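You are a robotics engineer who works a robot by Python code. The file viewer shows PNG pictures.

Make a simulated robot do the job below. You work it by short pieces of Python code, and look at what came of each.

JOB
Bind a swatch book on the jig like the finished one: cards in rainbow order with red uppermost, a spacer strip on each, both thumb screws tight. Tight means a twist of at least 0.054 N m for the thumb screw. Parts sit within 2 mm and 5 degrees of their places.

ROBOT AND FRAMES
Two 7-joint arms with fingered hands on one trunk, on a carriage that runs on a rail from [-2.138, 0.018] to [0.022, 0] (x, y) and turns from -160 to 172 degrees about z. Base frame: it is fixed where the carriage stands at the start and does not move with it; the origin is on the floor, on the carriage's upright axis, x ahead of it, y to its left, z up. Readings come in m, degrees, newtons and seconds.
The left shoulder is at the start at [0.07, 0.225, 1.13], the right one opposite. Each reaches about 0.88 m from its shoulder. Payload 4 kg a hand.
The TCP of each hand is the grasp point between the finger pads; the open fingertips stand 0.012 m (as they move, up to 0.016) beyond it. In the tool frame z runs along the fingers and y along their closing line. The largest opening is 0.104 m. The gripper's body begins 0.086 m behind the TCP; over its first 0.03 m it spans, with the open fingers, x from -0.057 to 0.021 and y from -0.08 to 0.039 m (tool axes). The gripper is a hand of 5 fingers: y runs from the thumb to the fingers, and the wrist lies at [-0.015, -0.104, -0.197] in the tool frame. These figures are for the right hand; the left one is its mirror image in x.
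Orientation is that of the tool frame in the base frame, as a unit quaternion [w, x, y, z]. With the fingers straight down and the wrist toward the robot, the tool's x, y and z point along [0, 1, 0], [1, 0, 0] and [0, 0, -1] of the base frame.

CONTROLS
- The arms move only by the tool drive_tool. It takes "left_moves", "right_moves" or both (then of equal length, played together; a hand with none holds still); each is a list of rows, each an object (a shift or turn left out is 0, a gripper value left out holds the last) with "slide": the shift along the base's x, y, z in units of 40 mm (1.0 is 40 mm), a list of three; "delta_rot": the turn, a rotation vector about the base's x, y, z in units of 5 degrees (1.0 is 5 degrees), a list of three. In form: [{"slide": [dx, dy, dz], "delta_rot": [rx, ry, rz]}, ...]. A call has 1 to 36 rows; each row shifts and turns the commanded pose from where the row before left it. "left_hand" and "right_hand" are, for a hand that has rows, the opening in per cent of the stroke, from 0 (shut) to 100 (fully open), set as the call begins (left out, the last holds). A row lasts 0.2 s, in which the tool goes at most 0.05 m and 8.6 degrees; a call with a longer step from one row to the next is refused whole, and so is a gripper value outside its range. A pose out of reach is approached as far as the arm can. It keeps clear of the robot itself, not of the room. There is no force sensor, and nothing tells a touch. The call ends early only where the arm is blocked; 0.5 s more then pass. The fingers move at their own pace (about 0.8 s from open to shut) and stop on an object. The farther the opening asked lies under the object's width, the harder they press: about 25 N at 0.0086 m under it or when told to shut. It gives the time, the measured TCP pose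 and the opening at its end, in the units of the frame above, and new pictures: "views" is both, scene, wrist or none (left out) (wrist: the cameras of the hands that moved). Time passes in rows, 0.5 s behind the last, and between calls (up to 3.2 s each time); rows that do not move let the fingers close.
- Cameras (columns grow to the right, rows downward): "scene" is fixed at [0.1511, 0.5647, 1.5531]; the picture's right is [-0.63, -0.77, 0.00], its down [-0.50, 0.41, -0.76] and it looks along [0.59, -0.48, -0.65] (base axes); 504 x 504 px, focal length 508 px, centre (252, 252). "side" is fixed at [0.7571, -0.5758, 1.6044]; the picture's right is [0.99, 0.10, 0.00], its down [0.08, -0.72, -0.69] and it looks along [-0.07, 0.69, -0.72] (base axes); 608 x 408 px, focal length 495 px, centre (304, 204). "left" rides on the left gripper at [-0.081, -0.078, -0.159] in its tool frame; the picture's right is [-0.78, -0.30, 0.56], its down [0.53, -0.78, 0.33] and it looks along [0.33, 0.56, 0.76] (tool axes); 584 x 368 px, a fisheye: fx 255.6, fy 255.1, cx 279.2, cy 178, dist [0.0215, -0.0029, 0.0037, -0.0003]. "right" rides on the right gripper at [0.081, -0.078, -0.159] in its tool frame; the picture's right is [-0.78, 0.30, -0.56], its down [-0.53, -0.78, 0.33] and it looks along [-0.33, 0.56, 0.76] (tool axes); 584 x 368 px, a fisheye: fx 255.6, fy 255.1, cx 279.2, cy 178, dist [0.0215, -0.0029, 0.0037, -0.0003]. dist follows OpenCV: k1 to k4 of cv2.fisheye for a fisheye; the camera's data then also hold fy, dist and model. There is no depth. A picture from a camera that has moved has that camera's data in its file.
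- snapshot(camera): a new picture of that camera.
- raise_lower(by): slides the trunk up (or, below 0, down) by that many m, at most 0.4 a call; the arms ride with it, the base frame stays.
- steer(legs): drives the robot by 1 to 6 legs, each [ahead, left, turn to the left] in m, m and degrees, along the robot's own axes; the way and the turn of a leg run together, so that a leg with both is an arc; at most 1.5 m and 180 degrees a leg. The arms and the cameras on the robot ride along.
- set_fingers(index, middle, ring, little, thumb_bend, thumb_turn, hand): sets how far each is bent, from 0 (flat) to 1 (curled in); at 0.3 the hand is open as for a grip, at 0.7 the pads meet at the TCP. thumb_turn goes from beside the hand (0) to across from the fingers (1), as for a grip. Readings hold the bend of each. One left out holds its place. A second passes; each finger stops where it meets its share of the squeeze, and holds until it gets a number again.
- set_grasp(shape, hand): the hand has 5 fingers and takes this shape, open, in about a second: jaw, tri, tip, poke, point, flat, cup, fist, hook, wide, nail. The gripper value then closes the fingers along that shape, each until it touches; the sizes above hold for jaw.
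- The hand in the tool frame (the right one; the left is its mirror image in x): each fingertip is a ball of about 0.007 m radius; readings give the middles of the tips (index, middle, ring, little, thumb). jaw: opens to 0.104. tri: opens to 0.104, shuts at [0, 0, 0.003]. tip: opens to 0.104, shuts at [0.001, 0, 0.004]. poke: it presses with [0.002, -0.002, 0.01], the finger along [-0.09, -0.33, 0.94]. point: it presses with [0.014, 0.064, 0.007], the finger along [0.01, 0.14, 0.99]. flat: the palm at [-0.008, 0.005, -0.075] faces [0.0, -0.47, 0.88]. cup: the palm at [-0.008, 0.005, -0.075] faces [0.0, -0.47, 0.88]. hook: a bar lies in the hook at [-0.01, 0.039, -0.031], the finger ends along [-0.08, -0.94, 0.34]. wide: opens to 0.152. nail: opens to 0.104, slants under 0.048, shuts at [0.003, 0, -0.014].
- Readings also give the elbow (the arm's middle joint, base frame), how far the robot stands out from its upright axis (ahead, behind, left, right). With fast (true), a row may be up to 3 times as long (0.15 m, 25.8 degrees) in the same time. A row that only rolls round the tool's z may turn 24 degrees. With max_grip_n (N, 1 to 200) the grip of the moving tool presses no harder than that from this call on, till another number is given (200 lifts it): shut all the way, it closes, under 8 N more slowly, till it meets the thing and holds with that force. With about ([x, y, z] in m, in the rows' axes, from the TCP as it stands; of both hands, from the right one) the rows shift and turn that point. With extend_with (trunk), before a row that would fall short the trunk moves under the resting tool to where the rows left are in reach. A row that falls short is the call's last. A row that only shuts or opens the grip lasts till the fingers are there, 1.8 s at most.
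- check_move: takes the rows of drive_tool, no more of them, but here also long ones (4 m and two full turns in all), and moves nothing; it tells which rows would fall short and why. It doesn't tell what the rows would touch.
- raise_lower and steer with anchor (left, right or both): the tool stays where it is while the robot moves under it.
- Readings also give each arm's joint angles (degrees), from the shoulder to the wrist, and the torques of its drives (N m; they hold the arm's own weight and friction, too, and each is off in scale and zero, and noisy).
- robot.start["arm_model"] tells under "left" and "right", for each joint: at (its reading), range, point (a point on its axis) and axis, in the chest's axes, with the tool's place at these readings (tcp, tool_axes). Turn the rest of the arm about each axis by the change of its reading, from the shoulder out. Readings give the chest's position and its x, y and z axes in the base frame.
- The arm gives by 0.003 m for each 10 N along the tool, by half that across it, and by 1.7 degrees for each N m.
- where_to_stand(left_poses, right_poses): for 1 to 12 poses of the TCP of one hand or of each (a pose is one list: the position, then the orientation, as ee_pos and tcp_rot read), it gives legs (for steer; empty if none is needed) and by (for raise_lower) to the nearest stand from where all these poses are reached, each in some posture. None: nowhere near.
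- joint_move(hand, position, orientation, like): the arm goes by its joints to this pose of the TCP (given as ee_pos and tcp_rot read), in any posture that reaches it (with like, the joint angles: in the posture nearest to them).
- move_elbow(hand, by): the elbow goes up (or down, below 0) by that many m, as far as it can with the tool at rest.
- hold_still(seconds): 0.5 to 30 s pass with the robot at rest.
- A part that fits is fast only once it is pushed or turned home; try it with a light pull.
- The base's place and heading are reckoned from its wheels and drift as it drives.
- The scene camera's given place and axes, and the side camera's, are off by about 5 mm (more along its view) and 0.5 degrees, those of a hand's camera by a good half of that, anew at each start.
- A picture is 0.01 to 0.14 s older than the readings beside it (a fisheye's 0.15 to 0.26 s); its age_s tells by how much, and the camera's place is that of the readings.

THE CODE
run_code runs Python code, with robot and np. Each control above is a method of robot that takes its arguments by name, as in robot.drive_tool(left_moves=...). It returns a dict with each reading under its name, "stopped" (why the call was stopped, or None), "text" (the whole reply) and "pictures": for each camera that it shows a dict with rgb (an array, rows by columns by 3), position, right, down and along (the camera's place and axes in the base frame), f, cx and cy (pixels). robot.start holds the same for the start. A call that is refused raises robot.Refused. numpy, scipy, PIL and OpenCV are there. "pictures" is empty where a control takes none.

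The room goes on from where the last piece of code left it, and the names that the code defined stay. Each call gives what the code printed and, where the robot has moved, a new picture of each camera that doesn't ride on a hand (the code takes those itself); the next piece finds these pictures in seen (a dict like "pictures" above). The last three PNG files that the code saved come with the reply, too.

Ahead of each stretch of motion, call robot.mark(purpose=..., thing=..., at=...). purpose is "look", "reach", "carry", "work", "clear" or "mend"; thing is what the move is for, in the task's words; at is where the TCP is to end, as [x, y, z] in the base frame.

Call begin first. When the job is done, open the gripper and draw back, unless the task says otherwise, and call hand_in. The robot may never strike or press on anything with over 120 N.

Request:
begin()

```text
The code runs in /workdir/runs/start0.
clock: 0.0
left_ee_pos: [0.3777, 0.3497, 1.071]
left_tcp_rot: [0.0, 0.708, 0.706, 0.001]
left_width: 0.1036
left_shape: jaw
left_bend: [0.3, 0.3, 0.3, 0.3, 0.3, 0.97]
left_fingertips: [[-0.006, 0.0585, 0.0027], [0.0104, 0.0587, 0.004], [0.0284, 0.0596, 0.0004], [0.042, 0.057, -0.0185], [-0.0007, -0.0588, 0.0016]]
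left_joint angles: [22.6, 74.3, 19.6, 136.4, 82.7, -104.1, 40.9]
left_joint torques: [6.96, 9.02, 5.03, -1.52, -0.59, 0.54, -0.09]
left_elbow: [0.1203, 0.5539, 1.0567]
right_ee_pos: [0.6353, -0.0458, 1.1287]
right_tcp_rot: [-0.001, 0.707, 0.707, 0.0]
right_width: 0.1035
right_shape: jaw
right_bend: [0.3, 0.3, 0.3, 0.3, 0.3, 0.97]
right_fingertips: [[0.0064, 0.0583, 0.0028], [-0.0113, 0.0597, 0.0035], [-0.0276, 0.0583, -0.0004], [-0.042, 0.0567, -0.0192], [-0.0001, -0.0589, 0.0027]]
right_joint angles: [101.8, 19.6, -73.0, 81.4, -114.6, 93.8, -122.6]
right_joint torques: [19.18, 0.33, 9.45, 1.66, -0.92, -0.16, 0.02]
right_elbow: [0.3869, -0.3212, 1.2041]
trunk travel left (down, up): [-0.625, 0.315]
robot x, y, heading: [0.0014, 0.0001, -0.2]
stands out: [0.711, 2.359, 0.631, 0.396]
chest position: [0.0007, 0.0008, 1.1298]
chest axes: [[1.0, 0.0, 0.0], [0.0, 1.0, 0.0], [0.0, 0.0, 1.0]]
at 0 s; pictures: scene, side
```

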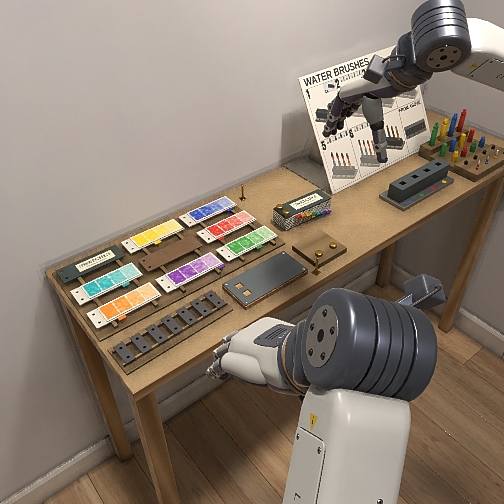

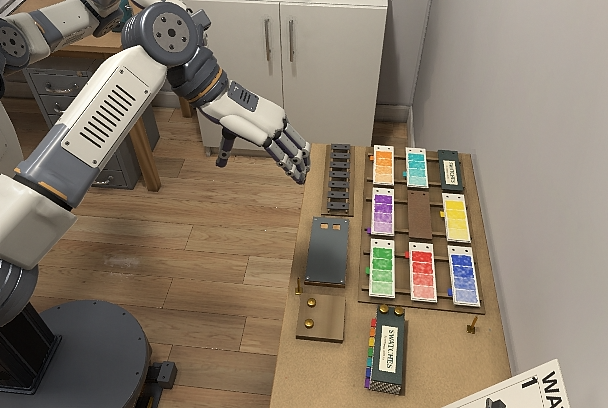

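```python
from PIL import Image
import cv2, json
print(robot.start.keys())
for k,v in robot.start['pictures'].items():
    print(k,{a:b for a,b in v.items() if a!='rgb'})
print(robot.start['arm_model'])
def crop(im,box,s,name):
    I=Image.fromarray(im).crop(box)
    I=I.resize((I.width*s,I.height*s),Image.LANCZOS); I.save(name)
P=robot.start['pictures']
crop(P['scene']['rgb'],(40,160,380,400),4,'a.png')
crop(P['side']['rgb'],(270,130,510,408),5,'b.png')
print([m for m in dir(robot) if not m.startswith('_')])
```

```text
dict_keys(['stopped', 'text', 'clock', 'left_ee_pos', 'left_tcp_rot', 'left_width', 'left_shape', 'left_bend', 'left_fingertips', 'left_joint angles', 'left_joint torques', 'left_elbow', 'right_ee_pos', 'right_tcp_rot', 'right_width', 'right_shape', 'right_bend', 'right_fingertips', 'right_joint angles', 'right_joint torques', 'right_elbow', 'trunk travel left (down, up)', 'robot x, y, heading', 'stands out', 'chest position', 'chest axes', 'pictures', 'arm_model'])
scene {'position': array([0.1511, 0.5647, 1.5531]), 'right': array([-0.6349, -0.7726,  0.    ]), 'down': array([-0.499 ,  0.4101, -0.7635]), 'along': array([ 0.5898, -0.4847, -0.6459]), 'f': 507.9, 'cx': 252.0, 'cy': 252.0, 'age_s': 0.119}
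right {'position': array([0.5571, 0.0356, 1.2883]), 'right': array([ 0.2953, -0.7758,  0.5576]), 'down': array([-0.7768, -0.5347, -0.3325]), 'along': array([ 0.5561, -0.335 , -0.7606]), 'f': 255.6, 'cx': 279.2, 'cy': 178.0, 'fy': 255.1, 'dist': array([ 0.0215, -0.0029,  0.0037, -0.0003]), 'model': 'fisheye', 'age_s': 0.225}
left {'position': array([0.2992, 0.2699, 1.2291]), 'right': array([-0.2944, -0.7765, -0.5572]), 'down': array([-0.7765,  0.5342, -0.3343]), 'along': array([ 0.5571,  0.3342, -0.7602]), 'f': 255.6, 'cx': 279.2, 'cy': 178.0, 'fy': 255.1, 'dist': array([ 0.0215, -0.0029,  0.0037, -0.0003]), 'model': 'fisheye', 'age_s': 0.236}
side {'position': array([ 0.7571, -0.5758,  1.6044]), 'right': array([0.9945, 0.1048, 0.    ]), 'down': array([ 0.0754, -0.7162, -0.6938]), 'along': array([-0.0727,  0.69  , -0.7202]), 'f': 494.8, 'cx': 304.0, 'cy': 204.0, 'age_s': 0.095}
{'left': {'at': [22.59, 74.32, 19.64, 136.39, 82.68, -104.12, 40.85], 'range': [[-66.0, 170.0], [-23.0, 147.0], [-147.0, 147.0], [2.0, 144.0], [-164.0, 164.0], [-115.0, 115.0], [-172.0, 172.0]], 'point': [[0.07, 0.155, 0.0], [0.07, 0.225, 0.0], [0.0806, 0.3232, -0.0254], [0.1202, 0.5542, -0.0716], [0.1773, 0.5038, -0.0004], [0.2729, 0.3657, 0.1381], [0.306, 0.3657, 0.0942]], 'axis': [[0.0, -1.0, 0.0], [0.9233, 0.0, 0.3841], [-0.1038, -0.9628, 0.2495], [0.6586, -0.2545, -0.7082], [-0.4389, 0.6345, -0.6362], [-0.5224, -0.7563, -0.3938], [-0.6019, -0.0001, 0.7986]], 'slides': [False, False, False, False, False, False, False], 'tcp': [0.3773, 0.3507, -0.0591], 'tool_axes': [[0.0, 1.0, 0.0001], [1.0, 0.0, 0.0001], [0.0001, 0.0001, -1.0]]}, 'right': {'at': [101.77, 19.61, -72.96, 81.42, -114.64, 93.85, -122.61], 'range': [[-66.0, 170.0], [-23.0, 147.0], [-147.0, 147.0], [2.0, 144.0], [-164.0, 164.0], [-115.0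, 115.0], [-172.0, 172.0]], 'point': [[0.07, -0.155, 0.0], [0.07, -0.225, 0.0], [0.164, -0.2592, 0.0196], [0.3886, -0.3211, 0.0724], [0.4459, -0.2443, 0.1138], [0.5306, -0.0614, 0.1958], [0.5637, -0.0614, 0.1519]], 'axis': [[0.0, -1.0, 0.0], [0.2041, 0.0, -0.979], [0.9222, -0.3356, 0.1923], [-0.2914, -0.276, 0.9159], [0.389, 0.8406, 0.3771], [-0.6729, 0.5388, -0.5069], [0.6017, 0.0, -0.7987]], 'slides': [False, False, False, False, False, False, False], 'tcp': [0.635, -0.0464, -0.0014], 'tool_axes': [[-0.0001, 1.0, 0.0], [1.0, 0.0001, -0.0001], [-0.0001, 0.0, -1.0]]}}
['Refused', 'start']
at 0 s; pictures: a.png, b.png
```

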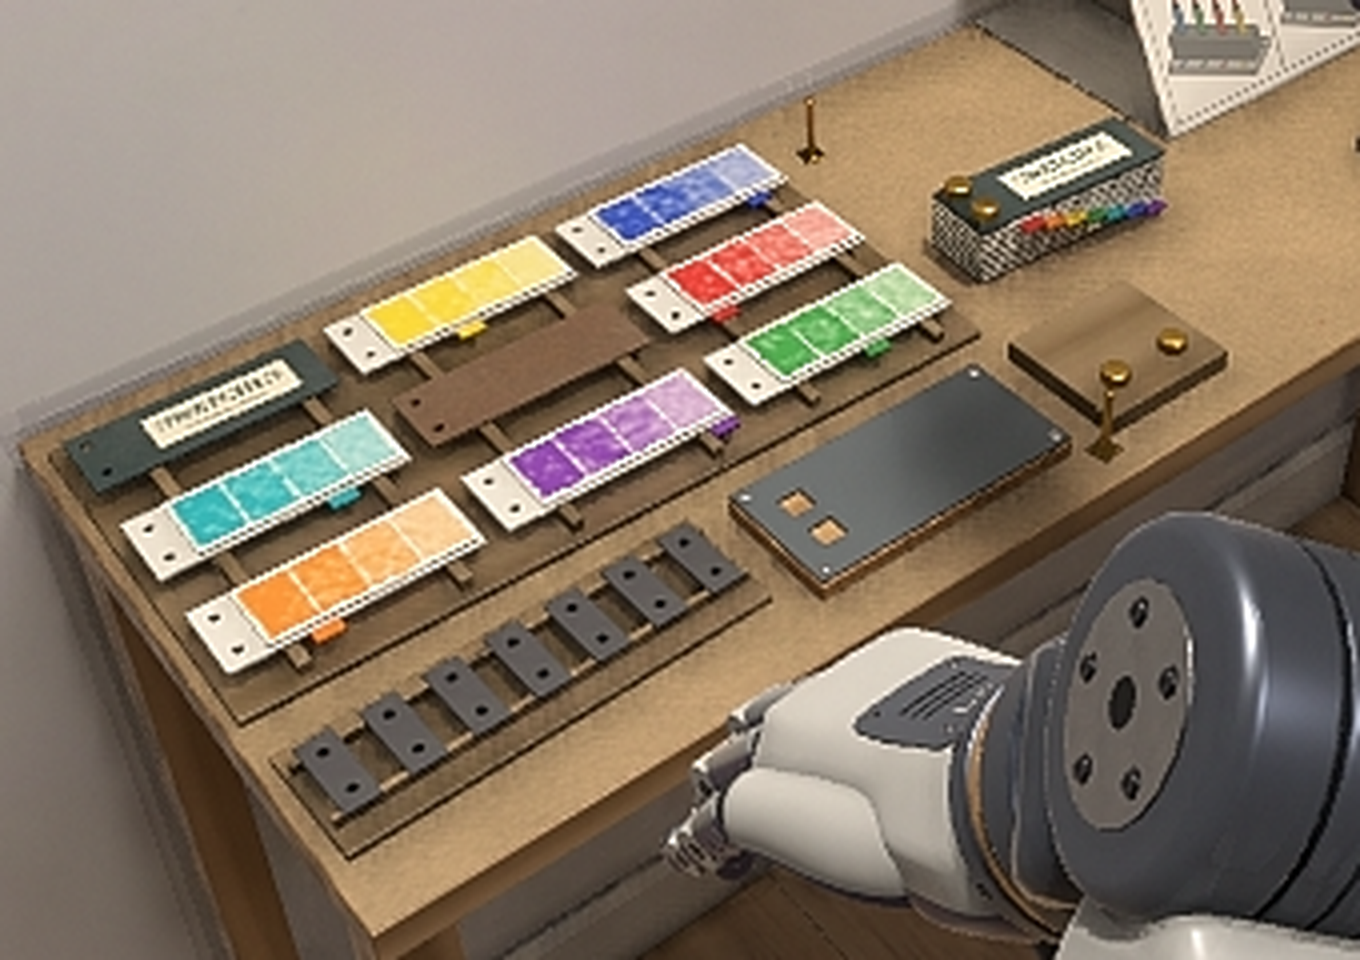

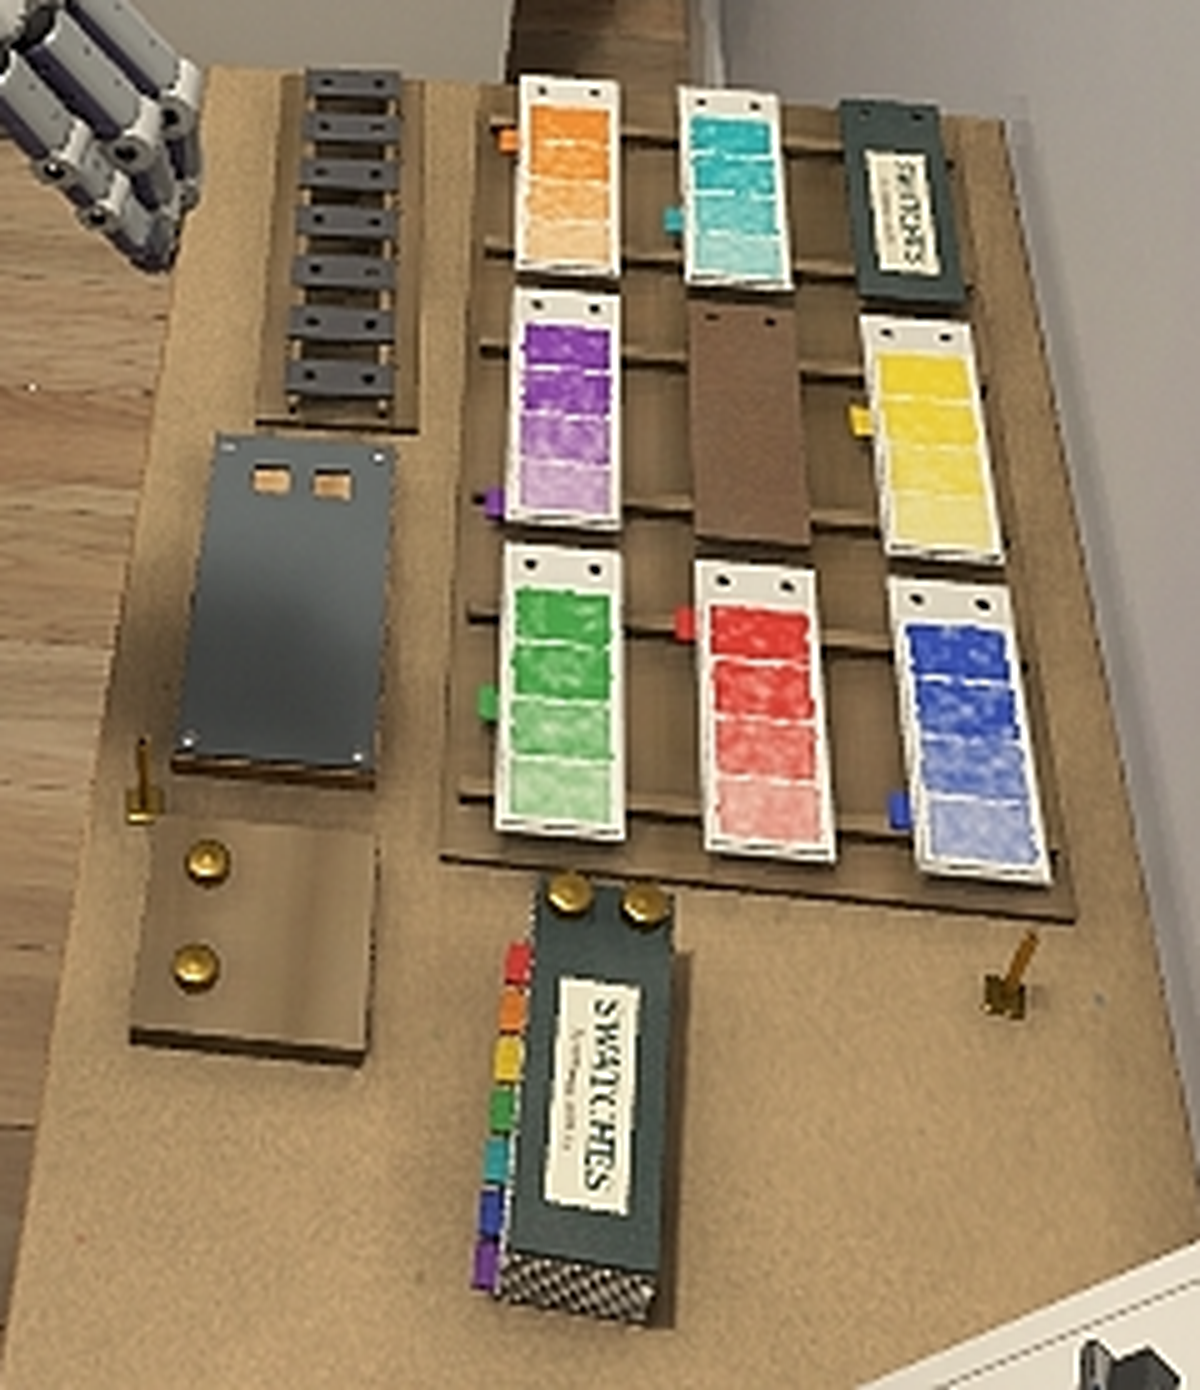

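```python
crop(P['left']['rgb'],(0,0,584,368),2,'a.png')
crop(P['right']['rgb'],(0,0,584,368),2,'b.png')
```

```text
at 0 s; pictures: a.png, b.png
```

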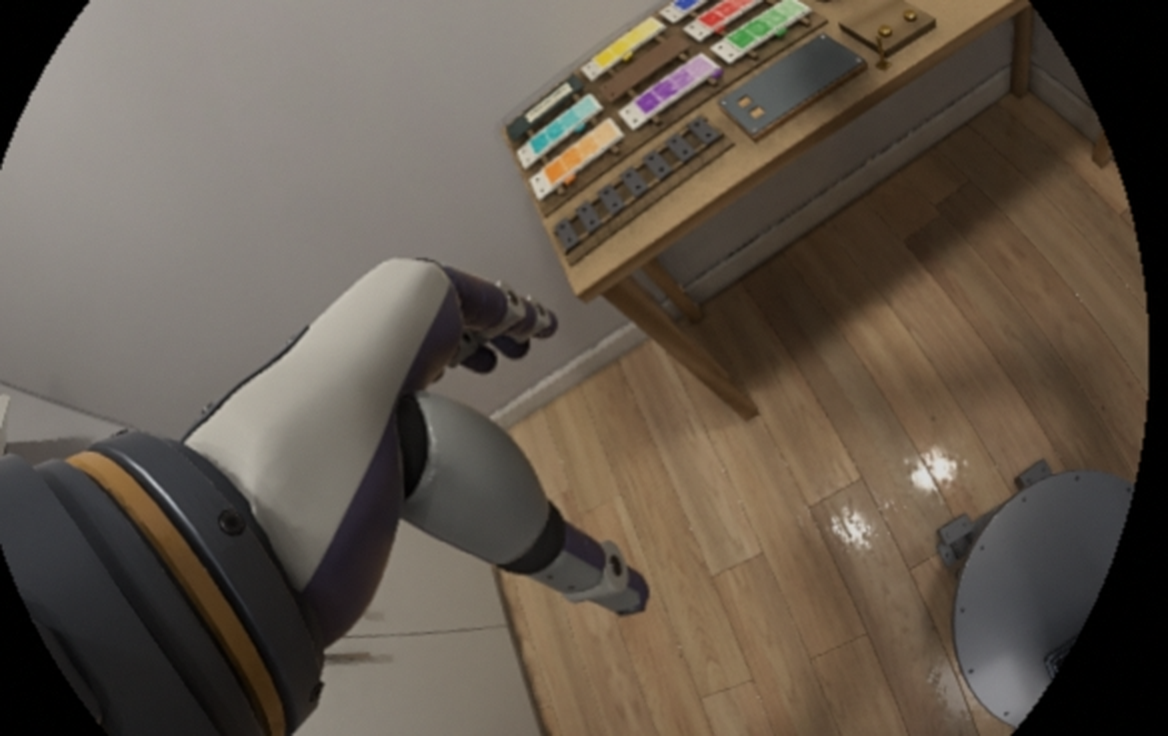

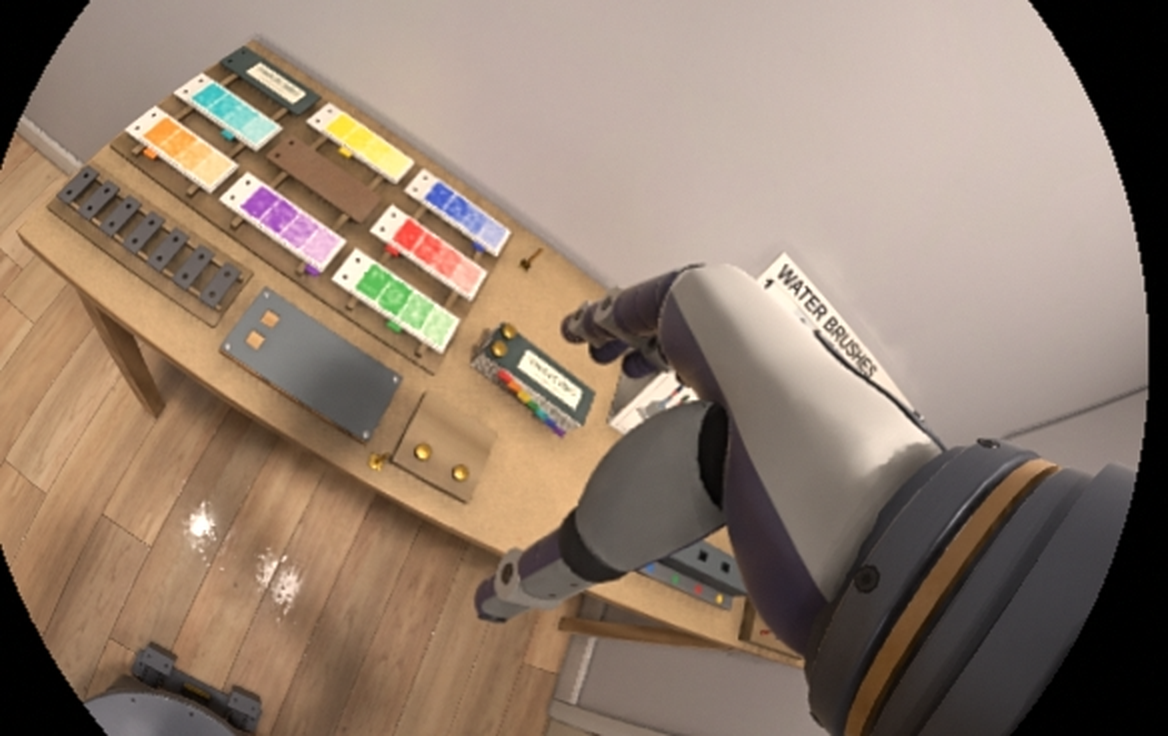

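```python
import time, pickle
from scipy.spatial.transform import Rotation as Rot
from scipy.optimize import least_squares
t=time.time()
r=robot.snapshot(camera='side'); print(r.keys(), time.time()-t, r.get('clock'), r['text'][:600])
def avg(cam,n=6):
    ims=[]
    for i in range(n):
        r=robot.snapshot(camera=cam); p=r['pictures'][cam]; ims.append(p['rgb'].astype(np.float32))
    p=dict(p); p['rgb']=np.clip(np.mean(ims,0)+.5,0,255).astype(np.uint8); p['f32']=np.mean(ims,0); p['sd']=np.std(ims,0).mean()
    return p
S0={c:avg(c,8) for c in ['scene','side','left','right']}
print({c:(S0[c]['sd'],S0[c]['position']) for c in S0}, time.time()-t)
def crop(im,box,s,name,grid=0):
    I=Image.fromarray(im).crop(box)
    I=I.resize((I.width*s,I.height*s),Image.BICUBIC)
    if grid:
        from PIL import ImageDraw
        d=ImageDraw.Draw(I)
        for x in range(-(-box[0]//grid)*grid,box[2],grid):
            X=(x-box[0]+.5)*s; d.line([(X,0),(X,8)],fill=(255,0,0)); d.text((X+2,8),str(x),fill=(255,0,0))
        for y in range(-(-box[1]//grid)*grid,box[3],grid):
            Y=(y-box[1]+.5)*s; d.line([(0,Y),(8,Y)],fill=(255,0,0)); d.text((10,Y-5),str(y),fill=(255,0,0))
    I.save(name)
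crop(S0['scene']['rgb'],(210,170,360,320),8,'a.png',10)
crop(S0['side']['rgb'],(280,200,490,408),6,'b.png',10)
crop(S0['right']['rgb'],(100,100,310,260),6,'c.png',10)
```

```text
dict_keys(['stopped', 'text', 'taken', 'pictures']) 0.8408474922180176 None taken
{'scene': (np.float32(0.6937947), array([0.1511, 0.5647, 1.5531])), 'side': (np.float32(0.68803906), array([ 0.7571, -0.5758,  1.6044])), 'left': (np.float32(2.9385657), array([0.2992, 0.2699, 1.2291])), 'right': (np.float32(5.522019), array([0.5571, 0.0356, 1.2883]))} 17.613376140594482
at 0 s; pictures: a.png, b.png, c.png
```

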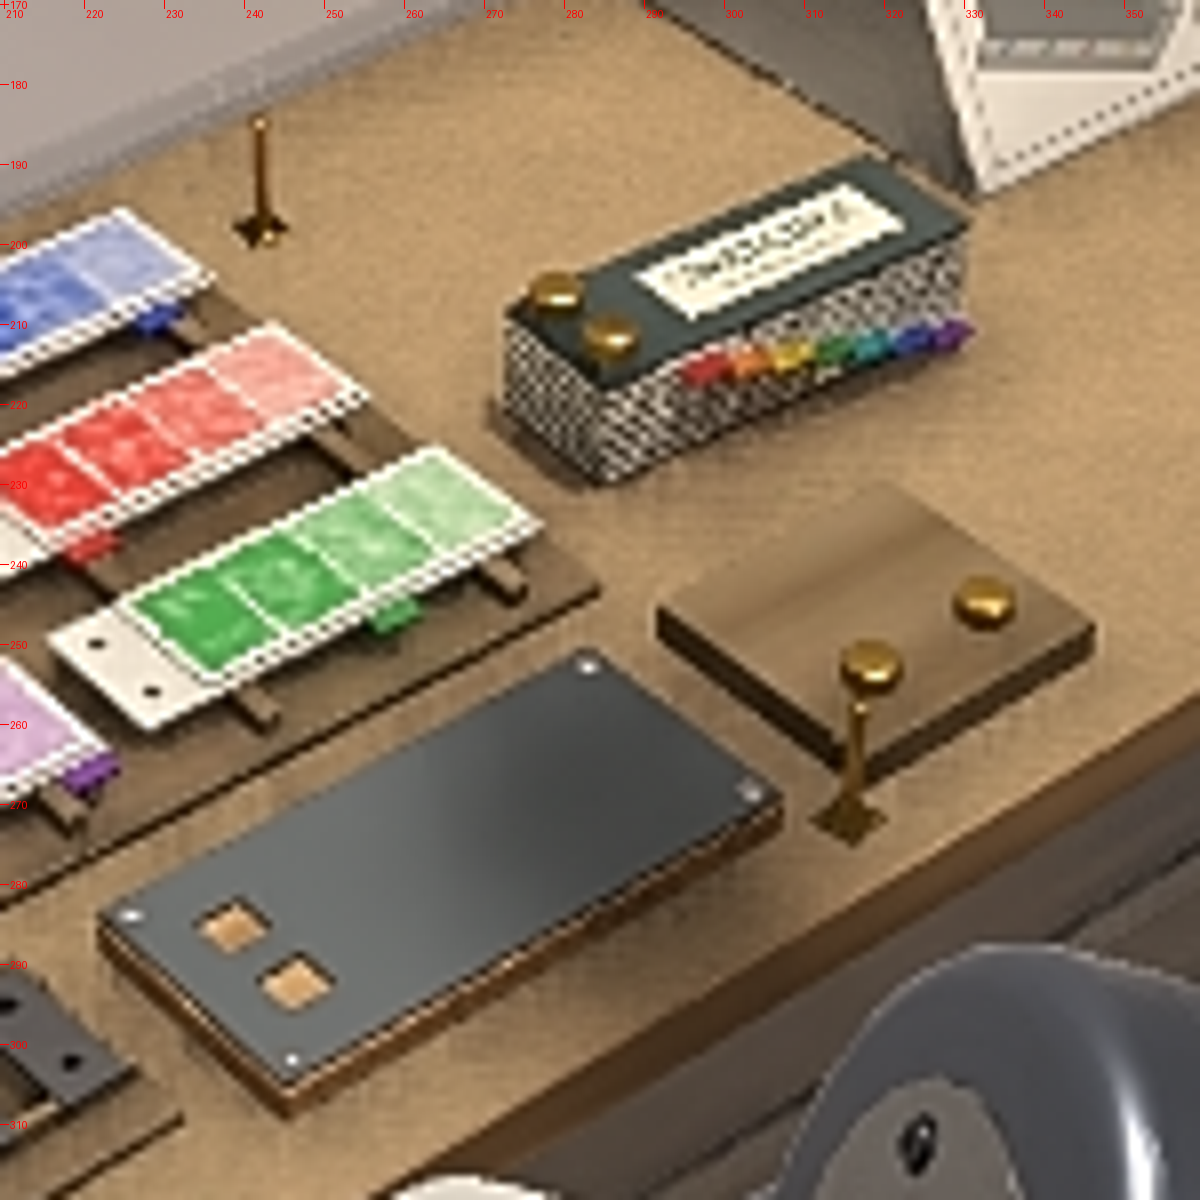

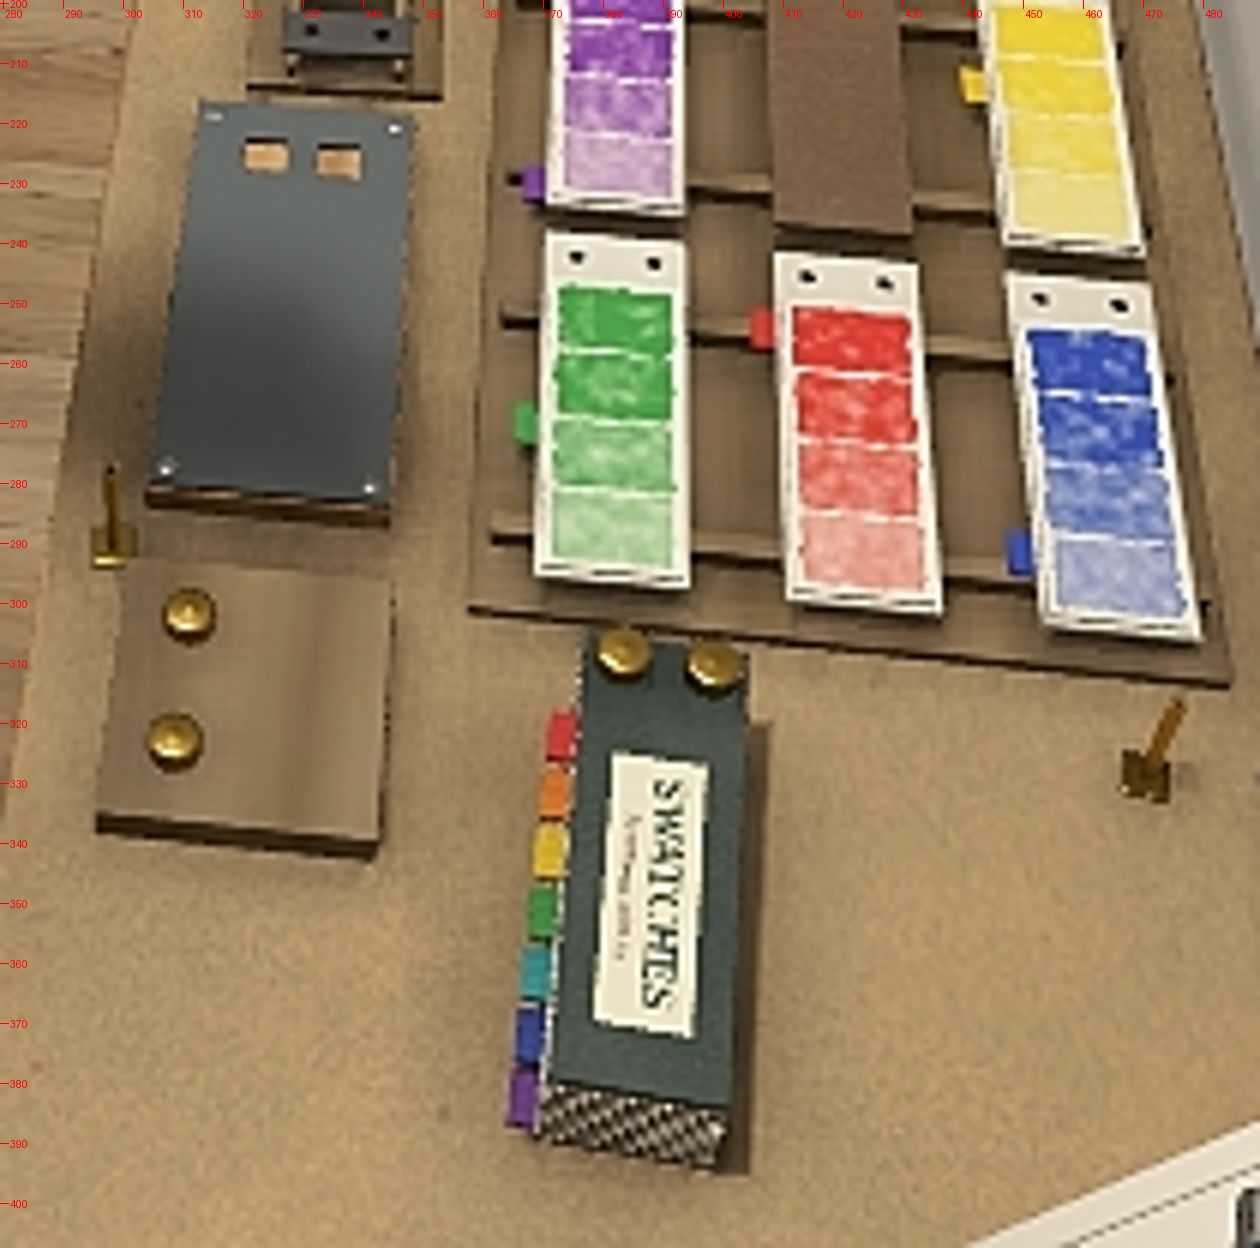

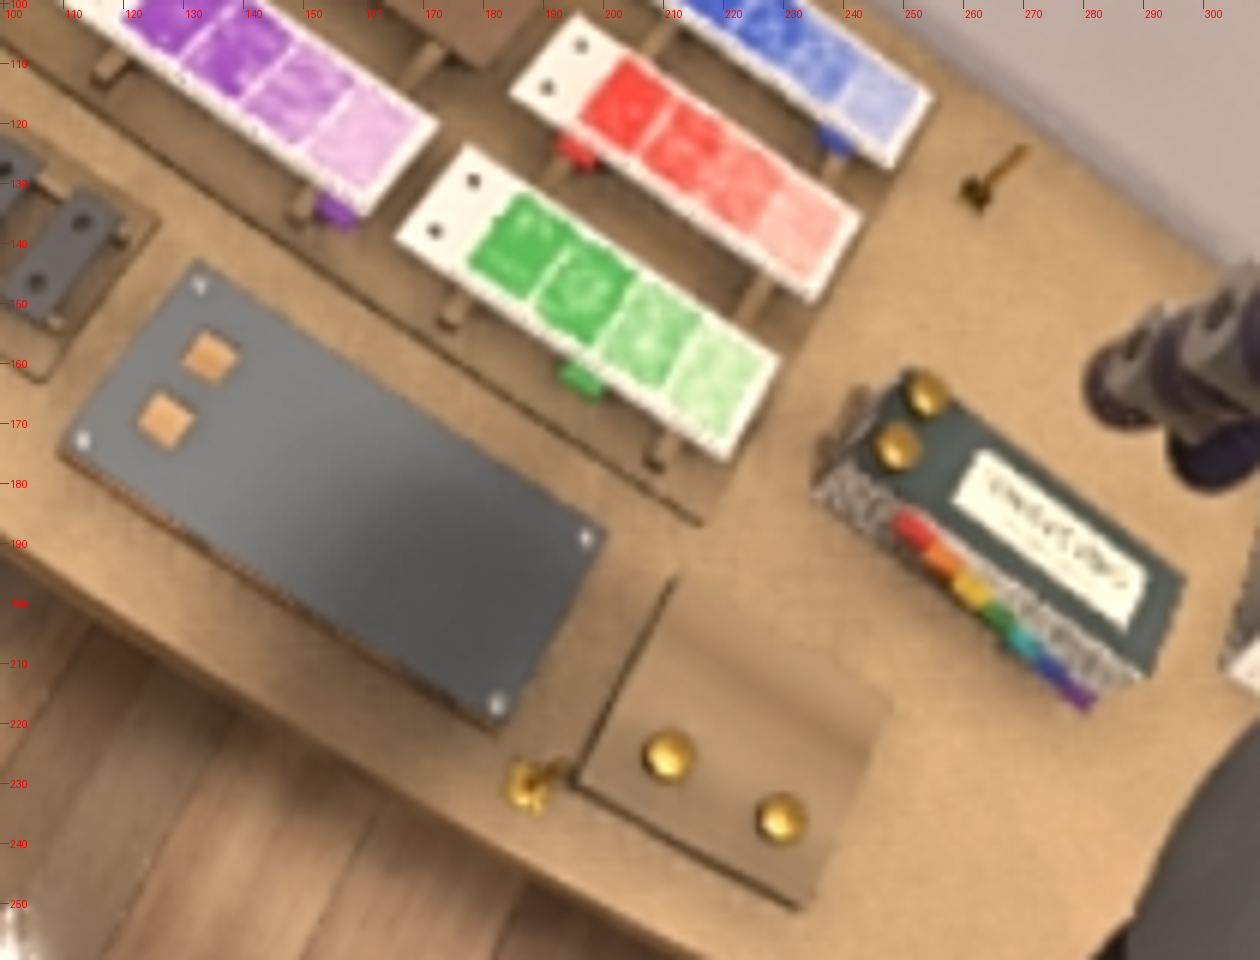

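```python
lib = r'''
import numpy as np, cv2
from PIL import Image, ImageDraw
from scipy.spatial.transform import Rotation as Rot
from scipy.optimize import least_squares
from scipy import ndimage as ndi
def camR(c):
    M=np.array([c['right'],c['down'],c['along']],float)
    u,s,vt=np.linalg.svd(M); return u@vt
def mkcam(p):
    return dict(R=camR(p),t=np.array(p['position'],float),f=p['f'],fy=p.get('fy',p['f']),cx=p['cx'],cy=p['cy'],dist=p.get('dist'),rgb=p.get('rgb'))
def proj(c,X):
    X=np.asarray(X,float); Y=(X-c['t'])@c['R'].T
    if c['dist'] is None:
        return np.stack([c['f']*Y[...,0]/Y[...,2]+c['cx'],c['fy']*Y[...,1]/Y[...,2]+c['cy']],-1)
    r=np.hypot(Y[...,0],Y[...,1])+1e-12; th=np.arctan2(r,Y[...,2]); k=c['dist']; t2=th*th
    td=th*(1+t2*(k[0]+t2*(k[1]+t2*(k[2]+t2*k[3]))))
    return np.stack([c['f']*td*Y[...,0]/r+c['cx'],c['fy']*td*Y[...,1]/r+c['cy']],-1)
def ray(c,uv):
    uv=np.asarray(uv,float); x=(uv[...,0]-c['cx'])/c['f']; y=(uv[...,1]-c['cy'])/c['fy']
    if c['dist'] is None: d=np.stack([x,y,np.ones_like(x)],-1)
    else:
        td=np.hypot(x,y)+1e-12; th=td.copy(); k=c['dist']
        for i in range(12):
            t2=th*th; th=td/(1+t2*(k[0]+t2*(k[1]+t2*(k[2]+t2*k[3]))))
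        d=np.stack([np.sin(th)*x/td,np.sin(th)*y/td,np.cos(th)],-1)
    d=d@c['R']; return d/np.linalg.norm(d,axis=-1,keepdims=True)
def onz(c,uv,z):
    d=ray(c,uv); return c['t']+d*((z-c['t'][2])/d[...,2])[...,None]
def tri(obs):
    A=np.zeros((3,3)); b=np.zeros(3)
    for c,uv in obs:
        d=ray(c,uv); M=np.eye(3)-np.outer(d,d); A+=M; b+=M@c['t']
    X=np.linalg.solve(A,b)
    X=least_squares(lambda X:np.concatenate([proj(c,X)-uv for c,uv in obs]),X).x
    return X,[np.round(proj(c,X)-uv,2) for c,uv in obs]
def crop(im,box,s,name=None,grid=0,pts=None,lines=None,gam=None):
    box=[int(round(b)) for b in box]
    if gam: im=(255*(im/255.)**gam).astype(np.uint8)
    I=Image.fromarray(im).crop(box)
    I=I.resize((I.width*s,I.height*s),Image.BICUBIC)
    d=ImageDraw.Draw(I)
    if grid:
        for x in range(-(-box[0]//grid)*grid,box[2],grid):
            X=(x-box[0]+.5)*s; d.line([(X,0),(X,8)],fill=(255,0,0)); d.text((X+2,8),str(x),fill=(255,0,0))
        for y in range(-(-box[1]//grid)*grid,box[3],grid):
            Y=(y-box[1]+.5)*s; d.line([(0,Y),(8,Y)],fill=(255,0,0)); d.text((10,Y-5),str(y),fill=(255,0,0))
    if pts is not None:
        for p in np.reshape(pts,(-1,2)):
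            X=(p[0]-box[0]+.5)*s; Y=(p[1]-box[1]+.5)*s
            d.line([(X-4,Y),(X+4,Y)],fill=(0,255,0)); d.line([(X,Y-4),(X,Y+4)],fill=(0,255,0))
    if lines is not None:
        for L in lines:
            d.line([((p[0]-box[0]+.5)*s,(p[1]-box[1]+.5)*s) for p in L],fill=(0,255,255))
    if name: I.save(name)
    return I
def blob(im,uv,r=2.5,sign=-1,search=2,sig=0.9):
    g=im.astype(np.float32).mean(2) if im.ndim==3 else im
    x0,y0=int(round(uv[0])),int(round(uv[1])); W=int(search+r+6)
    if x0-W<0 or y0-W<0 or x0+W>=g.shape[1] or y0+W>=g.shape[0]: return None
    p=g[y0-W:y0+W+1,x0-W:x0+W+1]*sign
    D=ndi.gaussian_filter(p,sig*.7)-ndi.gaussian_filter(p,sig*2)
    yy,xx=np.mgrid[-W:W+1,-W:W+1]
    m=np.hypot(xx+x0-uv[0],yy+y0-uv[1])<=search
    i=np.argmax(np.where(m,D,-1e9)); c=np.array([xx.flat[i],yy.flat[i]],float)
    m=np.hypot(xx-c[0],yy-c[1])<=r
    def f(q):
        return (q[2]+q[3]*np.exp(-((xx[m]-q[0])**2/(2*q[4]**2)+(yy[m]-q[1])**2/(2*q[5]**2)))-p[m])
    s=least_squares(f,[c[0],c[1],np.median(p[m]),p.flat[i]-np.median(p[m]),sig,sig])
    return np.array([x0+s.x[0],y0+s.x[1]]),s.x[3],np.abs(s.x[4:]).max()
'''
open('lib.py','w').write(lib); exec(lib)
C0={k:mkcam(S0[k]) for k in S0}
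def px(box,s,X,Y): return np.array([box[0]+X/s-.5,box[1]+Y/s-.5])
bs=(210,170);bd=(280,200);br=(100,100)
pts={'j1':((131,915),(395,128),(200,285)),'j2':((292,1058),(213,116),(82,440)),'j3':((589,666),(369,488),(586,538)),'j4':((751,793),(166,469),(497,705)),
'g1':((97,643),(654,263),(474,181)),'g2':((152,692),(577,257),(435,231)),'pk1':((233,927),(339,161),(210,357)),'pk2':((297,984),(266,155),(165,420)),
'p1top':((860,706),(110,468),(558,768)),'p2top':((260,122),(1180,702),(1023,149)),'p1b':((848,820),(112,547),(528,785)),'p2b':((261,229),(1146,777),(974,193)),
's1':((871,665),(189,613),(669,756)),'s2':((985,601),(175,741),(781,818)),'f1':((556,292),(714,663),(926,395)),'f2':((612,335),(623,650),(897,447))}
for k,(a,b,c) in pts.items():
    X,e=tri([(C0['scene'],px(bs,8,*a)),(C0['side'],px(bd,6,*b)),(C0['right'],px(br,6,*c))]); print(k,X.round(4),e)
```

```text
j1 [0.7655 0.132  0.8277] [array([-1.11,  2.18]), array([-2.33, -1.44]), array([ 3.8 , -0.77])]
j2 [0.7005 0.1322 0.8279] [array([-1.44,  2.  ]), array([-2.57, -1.95]), array([ 3.94, -0.42])]
j3 [ 0.7657 -0.0214  0.8259] [array([-2.64,  2.93]), array([-1.99, -1.38]), array([4.59, 0.11])]
j4 [ 0.7006 -0.0208  0.826 ] [array([-2.59,  2.61]), array([-2.15, -1.46]), array([4.18, 0.02])]
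g1 [0.8558 0.0773 0.8293] [array([-1.8 ,  2.62]), array([-2.19, -1.08]), array([ 4.4 , -0.54])]
g2 [0.83   0.0779 0.8291] [array([-1.78,  2.58]), array([-2.16, -1.26]), array([ 4.33, -0.41])]
pk1 [0.7466 0.1148 0.8274] [array([-1.55,  2.03]), array([-2.45, -1.5 ]), array([ 3.82, -0.46])]
pk2 [0.7207 0.1149 0.8275] [array([-1.65,  1.85]), array([-2.59, -1.51]), array([ 3.71, -0.43])]
p1top [ 0.6851 -0.0421  0.8541] [array([-2.82,  3.05]), array([-2.35, -1.52]), array([ 4.4 , -0.14])]
p2top [ 1.0031 -0.0936  0.8536] [array([-2.9 ,  2.98]), array([-1.42, -0.24]), array([ 4.98, -0.08])]
p1b [ 0.6862 -0.0433  0.8132] [array([-2.8 ,  2.64]), array([-1.91, -1.49]), array([4.25, 0.34])]
p2b [ 1.0034 -0.0942  0.8132] [array([-2.65,  2.83]), array([-1.19, -0.45]), array([4.82, 0.23])]
s1 [ 0.7136 -0.077   0.8305] [array([-2.92,  2.97]), array([-2.06, -1.17]), array([4.42, 0.01])]
s2 [ 0.7141 -0.1209  0.8293] [array([-3.35,  3.14]), array([-1.9 , -1.01]), array([4.6 , 0.29])]
f1 [ 0.8684 -0.0979  0.8594] [array([-2.93,  3.38]), array([-1.82, -0.51]), array([ 4.91, -0.35])]
f2 [ 0.8422 -0.0961  0.8596] [array([-3.03,  3.31]), array([-1.8 , -0.65]), array([ 4.8 , -0.11])]
at 0 s; pictures: none, as the robot has not moved
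```

```python
def adj(c,d):
    c=dict(c); c['t']=c['t']+d[:3]; c['R']=c['R']@Rot.from_rotvec(d[3:]).as_matrix().T; return c
def BA(C,obs,X0,flat=[]):
    names=list(X0); cams=list(C)
    def unpack(x):
        CC={k:adj(C[k],x[6*i:6*i+6]) for i,k in enumerate(cams)}
        return CC,dict(zip(names,x[6*len(cams):].reshape(-1,3)))
    def f(x):
        CC,X=unpack(x); r=[]
        for k in cams:
            o=[(n,uv,s) for n,c,uv,s in obs if c==k]
            if o: r.append(((proj(CC[k],np.array([X[n] for n,_,_ in o]))-np.array([uv for _,uv,_ in o]))/np.array([s for _,_,s in o])[:,None]).ravel())
        for i,k in enumerate(cams):
            sp,sr=(0.005,np.radians(.5)) if k in('scene','side') else (0.003,np.radians(.3))
            d=x[6*i:6*i+6]; dl=C[k]['R']@d[:3]
            r.append(dl/np.array([sp,sp,sp*2])); r.append(d[3:]/sr)
        for g in flat:
            z=np.array([X[n][2] for n in g]); r.append((z-z.mean())/0.0002)
        return np.concatenate(r)
    x0=np.concatenate([np.zeros(6*len(cams)),np.array([X0[n] for n in names]).ravel()])
    s=least_squares(f,x0,x_scale=0.001,loss='soft_l1',f_scale=2); CC,X=unpack(s.x)
    for i,k in enumerate(cams): print(k,(s.x[6*i:6*i+3]*1000).round(1),np.degrees(s.x[6*i+3:6*i+6]).round(2))
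    return CC,X
obs=[];X0={}
for k,(a,b,c) in pts.items():
    o=[('scene',px(bs,8,*a)),('side',px(bd,6,*b)),('right',px(br,6,*c))]
    X0[k]=tri([(C0[n],uv) for n,uv in o])[0]
    obs+=[(k,n,uv,.4) for n,uv in o]
bl=(0,0)
for k,uv in {'pk1':(744,101),'pk2':(757,112),'s1':(884,31),'s2':(910,16),'p1b':(881,64),'j3':(824,39),'j4':(860,62),'j1':(726,102),'j2':(755,131)}.items():
    obs.append((k,'left',px(bl,2,*uv),.7))
C1,X1=BA(C0,obs,X0)
for k in X1: print(k,X1[k].round(4),[ (c,(proj(C1[c],X1[k])-uv).round(1).tolist()) for n,c,uv,s in obs if n==k])
```

```text
scene [ 0.9 -1.4 -7. ] [0.49 0.2  0.48]
side [-1.7  3.4 -3.8] [0.01 0.06 0.01]
left [-2.1 -0.1  1.5] [-0.01  0.06  0.03]
right [ 2.7 -1.3  1.1] [-0.05 -0.03 -0.22]
j1 [0.7682 0.1374 0.8177] [('scene', [0.4, 0.0]), ('side', [0.1, 0.1]), ('right', [-0.1, -0.2]), ('left', [-0.6, 0.2])]
j2 [0.703  0.1377 0.8171] [('scene', [-0.1, 0.3]), ('side', [-0.1, -0.2]), ('right', [0.3, -0.0]), ('left', [-0.0, -0.5])]
j3 [ 0.7673 -0.0173  0.8177] [('scene', [-0.1, 0.2]), ('side', [0.1, -0.1]), ('right', [0.1, 0.3]), ('left', [-0.4, -0.5])]
j4 [ 0.702  -0.017   0.8175] [('scene', [0.1, 0.0]), ('side', [-0.0, 0.1]), ('right', [-0.1, 0.0]), ('left', [-0.5, -0.5])]
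g1 [0.8582 0.0826 0.8204] [('scene', [0.1, -0.0]), ('side', [0.0, 0.1]), ('right', [-0.1, -0.1])]
g2 [0.8325 0.0831 0.8201] [('scene', [0.1, -0.0]), ('side', [0.1, -0.0]), ('right', [-0.1, 0.0])]
pk1 [0.7492 0.1201 0.8176] [('scene', [-0.0, -0.2]), ('side', [0.0, 0.0]), ('right', [-0.1, -0.1]), ('left', [0.4, 0.5])]
pk2 [0.7232 0.1201 0.8173] [('scene', [-0.1, -0.2]), ('side', [-0.1, 0.1]), ('right', [-0.1, -0.1]), ('left', [0.1, 0.3])]
p1top [ 0.6865 -0.0388  0.8465] [('scene', [0.1, 0.1]), ('side', [-0.2, 0.0]), ('right', [0.1, -0.2])]
p2top [ 1.0038 -0.0882  0.8462] [('scene', [-0.2, -0.1]), ('side', [-0.1, 0.1]), ('right', [0.0, 0.0])]
p1b [ 0.6875 -0.0395  0.8054] [('scene', [-0.1, -0.1]), ('side', [0.2, -0.2]), ('right', [0.1, 0.1]), ('left', [0.9, 0.8])]
p2b [ 1.0042 -0.0885  0.8052] [('scene', [-0.0, -0.0]), ('side', [0.1, -0.1]), ('right', [-0.0, 0.3])]
s1 [ 0.7148 -0.0732  0.8231] [('scene', [0.0, -0.0]), ('side', [-0.0, 0.0]), ('right', [-0.0, -0.1]), ('left', [0.4, -0.0])]
s2 [ 0.7148 -0.1171  0.8225] [('scene', [-0.1, 0.1]), ('side', [0.0, -0.0]), ('right', [0.1, 0.2]), ('left', [-0.2, -0.1])]
f1 [ 0.8691 -0.0934  0.8528] [('scene', [0.0, 0.1]), ('side', [-0.1, 0.1]), ('right', [0.1, -0.2])]
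f2 [ 0.843  -0.0918  0.8531] [('scene', [-0.0, -0.0]), ('side', [-0.0, 0.0]), ('right', [-0.0, 0.0])]
at 0 s; pictures: none, as the robot has not moved
```

```python
bb=(270,130)
H={'orange':((541,91),(595,93)),'teal':((701,103),(755,105)),'front':((865,113),(918,117)),'purple':((537,304),(594,308)),'back':((712,317),(770,321)),'yellow':((886,333),(946,337)),'green':((530,564),(594,569)),'red':((722,580),(787,586)),'blue':((916,599),(983,604)),
'sp6':((328,82),(378,83)),'sp5':((326,126),(378,127)),'sp4':((322,172),(376,174)),'sp3':((319,220),(375,222)),'sp2':((316,270),(373,272)),'sp1':((313,322),(370,324)),'sp0':((309,375),(368,379))}
obs2=[];X2={}
for k,v in H.items():
    for j in (0,1):
        n=k+'_'+'ab'[j]; uv=px(bb,5,*v[j]); X=onz(C1['side'],uv,0.8203); X2[n]=X
for k in ['j1','j2','j3','j4']: X2[k]=X1[k]
def gather(C,X2,search):
    obs2=[]
    for n,X in X2.items():
        for c in C:
            uv=proj(C[c],X); b=blob(S0[c]['f32'],uv,r=2.2,sign=1 if n[0]=='j' else -1,search=search,sig=.8)
            if b is not None and b[1]>8 and b[2]<2 and np.linalg.norm(b[0]-uv)<search+.3: obs2.append((n,c,b[0],.15 if c!='left' else .25))
    return obs2
obs2=gather(C1,X2,2)
keep=['pk1','pk2','p1top','p2top','p1b','p2b','s1','s2','f1','f2']
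for k in keep: X2[k]=X1[k]
obs2+=[o for o in obs if o[0] in keep]
cards=['purple','blue','teal','green','yellow','orange','red']
flat=[[k+'_'+a for k in cards for a in 'ab'],['sp%d_%s'%(i,a) for i in range(7) for a in 'ab'],['j1','j2','j3','j4']]
C2,X3=BA(C0,obs2,X2,flat)
for k in X3: print(k,X3[k].round(4),[ (c[:2],(proj(C2[c],X3[k])-uv).round(1).tolist()) for n,c,uv,s in obs2 if n==k])
```

```text
scene [-2.4  1.1 -6.1] [0.65 0.07 0.45]
side [-1.7  0.9 -0.1] [-0.05  0.03 -0.07]
left [-0.4 -0.6  1.4] [0.28 0.33 0.07]
right [ 1.8 -0.7  0.4] [ 0.05 -0.13 -0.2 ]
orange_a [0.8388 0.3902 0.8172] [('sc', [0.0, -0.0]), ('si', [0.0, -0.0]), ('le', [0.1, 0.1]), ('ri', [-0.0, -0.0])]
orange_b [0.8646 0.39   0.8173] [('sc', [0.0, -0.0]), ('si', [0.1, 0.2]), ('le', [-0.2, 0.2]), ('ri', [-0.1, -0.0])]
teal_a [0.9168 0.389  0.8172] [('sc', [0.1, -0.0]), ('si', [0.1, -0.1]), ('le', [0.0, 0.1]), ('ri', [-0.0, -0.0])]
teal_b [0.9427 0.3887 0.8173] [('sc', [-0.0, 0.0]), ('si', [-0.0, 0.1]), ('le', [-0.0, 0.1]), ('ri', [0.0, 0.0])]
front_a [0.9955 0.3881 0.8176] [('sc', [-0.2, -0.1]), ('si', [-0.3, 0.1]), ('ri', [0.2, -0.0])]
front_b [1.0224 0.3898 0.8168] [('sc', [0.3, 0.2]), ('si', [0.3, -0.3])]
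purple_a [0.8365 0.2372 0.8172] [('sc', [-0.0, 0.0]), ('si', [0.0, 0.0]), ('le', [0.0, -0.1]), ('ri', [0.0, 0.0])]
purple_b [0.8625 0.237  0.8172] [('sc', [0.1, 0.0]), ('si', [0.1, -0.1]), ('le', [-0.1, -0.0]), ('ri', [-0.0, 0.0])]
back_a [0.9144 0.2364 0.8181] [('sc', [-0.1, -0.1]), ('si', [-0.1, 0.2]), ('le', [0.1, 0.1]), ('ri', [-0.1, -0.1])]
back_b [0.9404 0.2359 0.8178] [('sc', [-0.1, -0.1]), ('si', [-0.1, 0.1]), ('ri', [-0.0, 0.0])]
yellow_a [0.9921 0.235  0.8172] [('sc', [-0.1, -0.1]), ('si', [-0.0, 0.0]), ('le', [0.1, -0.2]), ('ri', [-0.1, 0.2])]
yellow_b [1.0181 0.2349 0.8172] [('sc', [0.0, 0.0]), ('si', [0.0, -0.1]), ('ri', [0.1, -0.0])]
green_a [0.8342 0.0845 0.8172] [('sc', [0.1, 0.0]), ('si', [0.1, -0.1]), ('le', [-0.3, -0.0]), ('ri', [0.0, 0.0])]
green_b [0.8603 0.0842 0.8171] [('sc', [0.1, -0.0]), ('si', [-0.1, -0.0]), ('le', [-0.2, -0.0]), ('ri', [0.0, -0.1])]
red_a [0.9122 0.0835 0.8173] [('sc', [-0.0, -0.1]), ('si', [-0.0, 0.1]), ('le', [-0.0, 0.0]), ('ri', [-0.1, 0.0])]
red_b [0.9381 0.083  0.8174] [('sc', [-0.0, 0.2]), ('si', [0.1, 0.1]), ('le', [0.1, 0.6]), ('ri', [0.1, 0.0])]
blue_a [0.9899 0.0823 0.8171] [('sc', [0.0, -0.2]), ('si', [-0.0, -0.1]), ('ri', [-0.0, 0.0])]
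blue_b [1.0162 0.0819 0.8172] [('sc', [0.1, 0.0]), ('si', [-0.0, -0.0]), ('ri', [0.0, -0.1])]
sp6_a [0.732  0.3872 0.8162] [('sc', [-0.1, -0.0]), ('si', [-0.0, 0.2]), ('le', [-0.0, -0.0]), ('ri', [-0.0, 0.0])]
sp6_b [0.7581 0.3878 0.8161] [('sc', [0.0, 0.1]), ('si', [0.0, -0.1]), ('le', [0.1, 0.0]), ('ri', [0.1, -0.0])]
sp5_a [0.7328 0.3531 0.8162] [('sc', [-0.0, 0.0]), ('si', [-0.1, 0.1]), ('le', [-0.0, -0.1]), ('ri', [0.0, -0.1])]
sp5_b [0.7587 0.3538 0.8162] [('sc', [-0.0, 0.0]), ('si', [0.0, 0.1]), ('le', [0.0, -0.0]), ('ri', [-0.0, -0.0])]
sp4_a [0.7335 0.3193 0.8161] [('sc', [0.1, -0.0]), ('si', [0.1, -0.1]), ('le', [-0.1, 0.0]), ('ri', [-0.0, 0.0])]
sp4_b [0.7596 0.3198 0.8162] [('sc', [0.0, 0.0]), ('si', [0.1, -0.1]), ('le', [0.0, 0.0]), ('ri', [0.0, 0.1])]
sp3_a [0.7343 0.2853 0.8161] [('sc', [0.0, 0.0]), ('si', [0.0, -0.1]), ('le', [-0.1, -0.0]), ('ri', [0.0, 0.1])]
sp3_b [0.7605 0.2859 0.8161] [('sc', [-0.0, -0.0]), ('si', [-0.1, 0.0]), ('le', [0.1, -0.1]), ('ri', [-0.0, -0.1])]
sp2_a [0.7351 0.2513 0.8161] [('sc', [0.0, -0.0]), ('si', [0.0, -0.1]), ('le', [-0.0, 0.0]), ('ri', [-0.0, 0.0])]
sp2_b [0.7612 0.2519 0.8161] [('sc', [-0.1, -0.0]), ('si', [-0.1, 0.0]), ('le', [0.1, -0.1]), ('ri', [0.0, 0.0])]
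sp1_a [0.7359 0.2172 0.8162] [('sc', [0.0, 0.1]), ('si', [0.0, -0.0]), ('le', [-0.1, 0.0]), ('ri', [0.0, 0.0])]
sp1_b [0.7621 0.2178 0.8161] [('sc', [0.0, -0.1]), ('si', [0.1, -0.0]), ('le', [0.1, -0.1]), ('ri', [-0.1, 0.0])]
sp0_a [0.7368 0.1834 0.8162] [('sc', [-0.1, -0.1]), ('si', [0.0, 0.1]), ('le', [-0.1, -0.0]), ('ri', [-0.1, 0.2])]
sp0_b [0.7628 0.1841 0.8161] [('sc', [-0.1, -0.0]), ('si', [0.0, -0.1]), ('le', [-0.1, 0.0]), ('ri', [0.1, 0.1])]
j1 [0.7695 0.1395 0.8144] [('sc', [0.3, 0.1]), ('si', [0.1, -0.0]), ('le', [0.0, -0.3]), ('ri', [-0.1, -0.2])]
j2 [0.704  0.1395 0.8143] [('sc', [-0.0, -0.0]), ('si', [-0.4, -0.2]), ('le', [0.1, -0.0]), ('ri', [0.3, -0.2])]
j3 [ 0.7687 -0.016   0.8147] [('sc', [-0.1, 0.2]), ('si', [0.1, 0.0]), ('le', [-0.1, 0.2]), ('ri', [0.1, 0.1])]
j4 [ 0.7027 -0.0158  0.8146] [('sc', [-0.1, -0.1]), ('si', [-0.0, 0.1]), ('le', [0.2, 0.1]), ('ri', [-0.1, -0.0])]
pk1 [0.7504 0.122  0.8145] [('sc', [0.0, -0.1]), ('si', [-0.0, 0.0]), ('ri', [-0.0, -0.1]), ('le', [0.2, 0.2])]
pk2 [0.7242 0.122  0.8143] [('sc', [-0.0, -0.1]), ('si', [-0.2, 0.1]), ('ri', [-0.0, -0.1]), ('le', [-0.1, 0.1])]
p1top [ 0.6871 -0.0377  0.8434] [('sc', [0.1, 0.1]), ('si', [-0.1, 0.0]), ('ri', [0.1, -0.3])]
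p2top [ 1.0069 -0.0878  0.8431] [('sc', [-0.3, -0.1]), ('si', [-0.1, 0.1]), ('ri', [0.1, 0.1])]
p1b [ 0.6882 -0.0384  0.8019] [('sc', [0.0, -0.1]), ('si', [0.3, -0.2]), ('ri', [0.0, 0.1]), ('le', [1.0, 0.5])]
p2b [ 1.0074 -0.0882  0.8017] [('sc', [-0.1, 0.0]), ('si', [0.1, -0.1]), ('ri', [0.1, 0.4])]
s1 [ 0.7156 -0.0723  0.8197] [('sc', [0.1, 0.1]), ('si', [0.1, 0.0]), ('ri', [-0.1, -0.1]), ('le', [0.4, -0.4])]
s2 [ 0.7156 -0.1165  0.8189] [('sc', [-0.1, 0.1]), ('si', [0.1, -0.0]), ('ri', [-0.0, 0.2]), ('le', [-0.1, -0.6])]
f1 [ 0.871  -0.0929  0.8497] [('sc', [0.0, 0.1]), ('si', [-0.1, 0.1]), ('ri', [0.1, -0.2])]
f2 [ 0.8447 -0.0912  0.8499] [('sc', [-0.1, -0.0]), ('si', [-0.0, 0.0]), ('ri', [0.0, -0.0])]
at 0 s; pictures: none, as the robot has not moved
```

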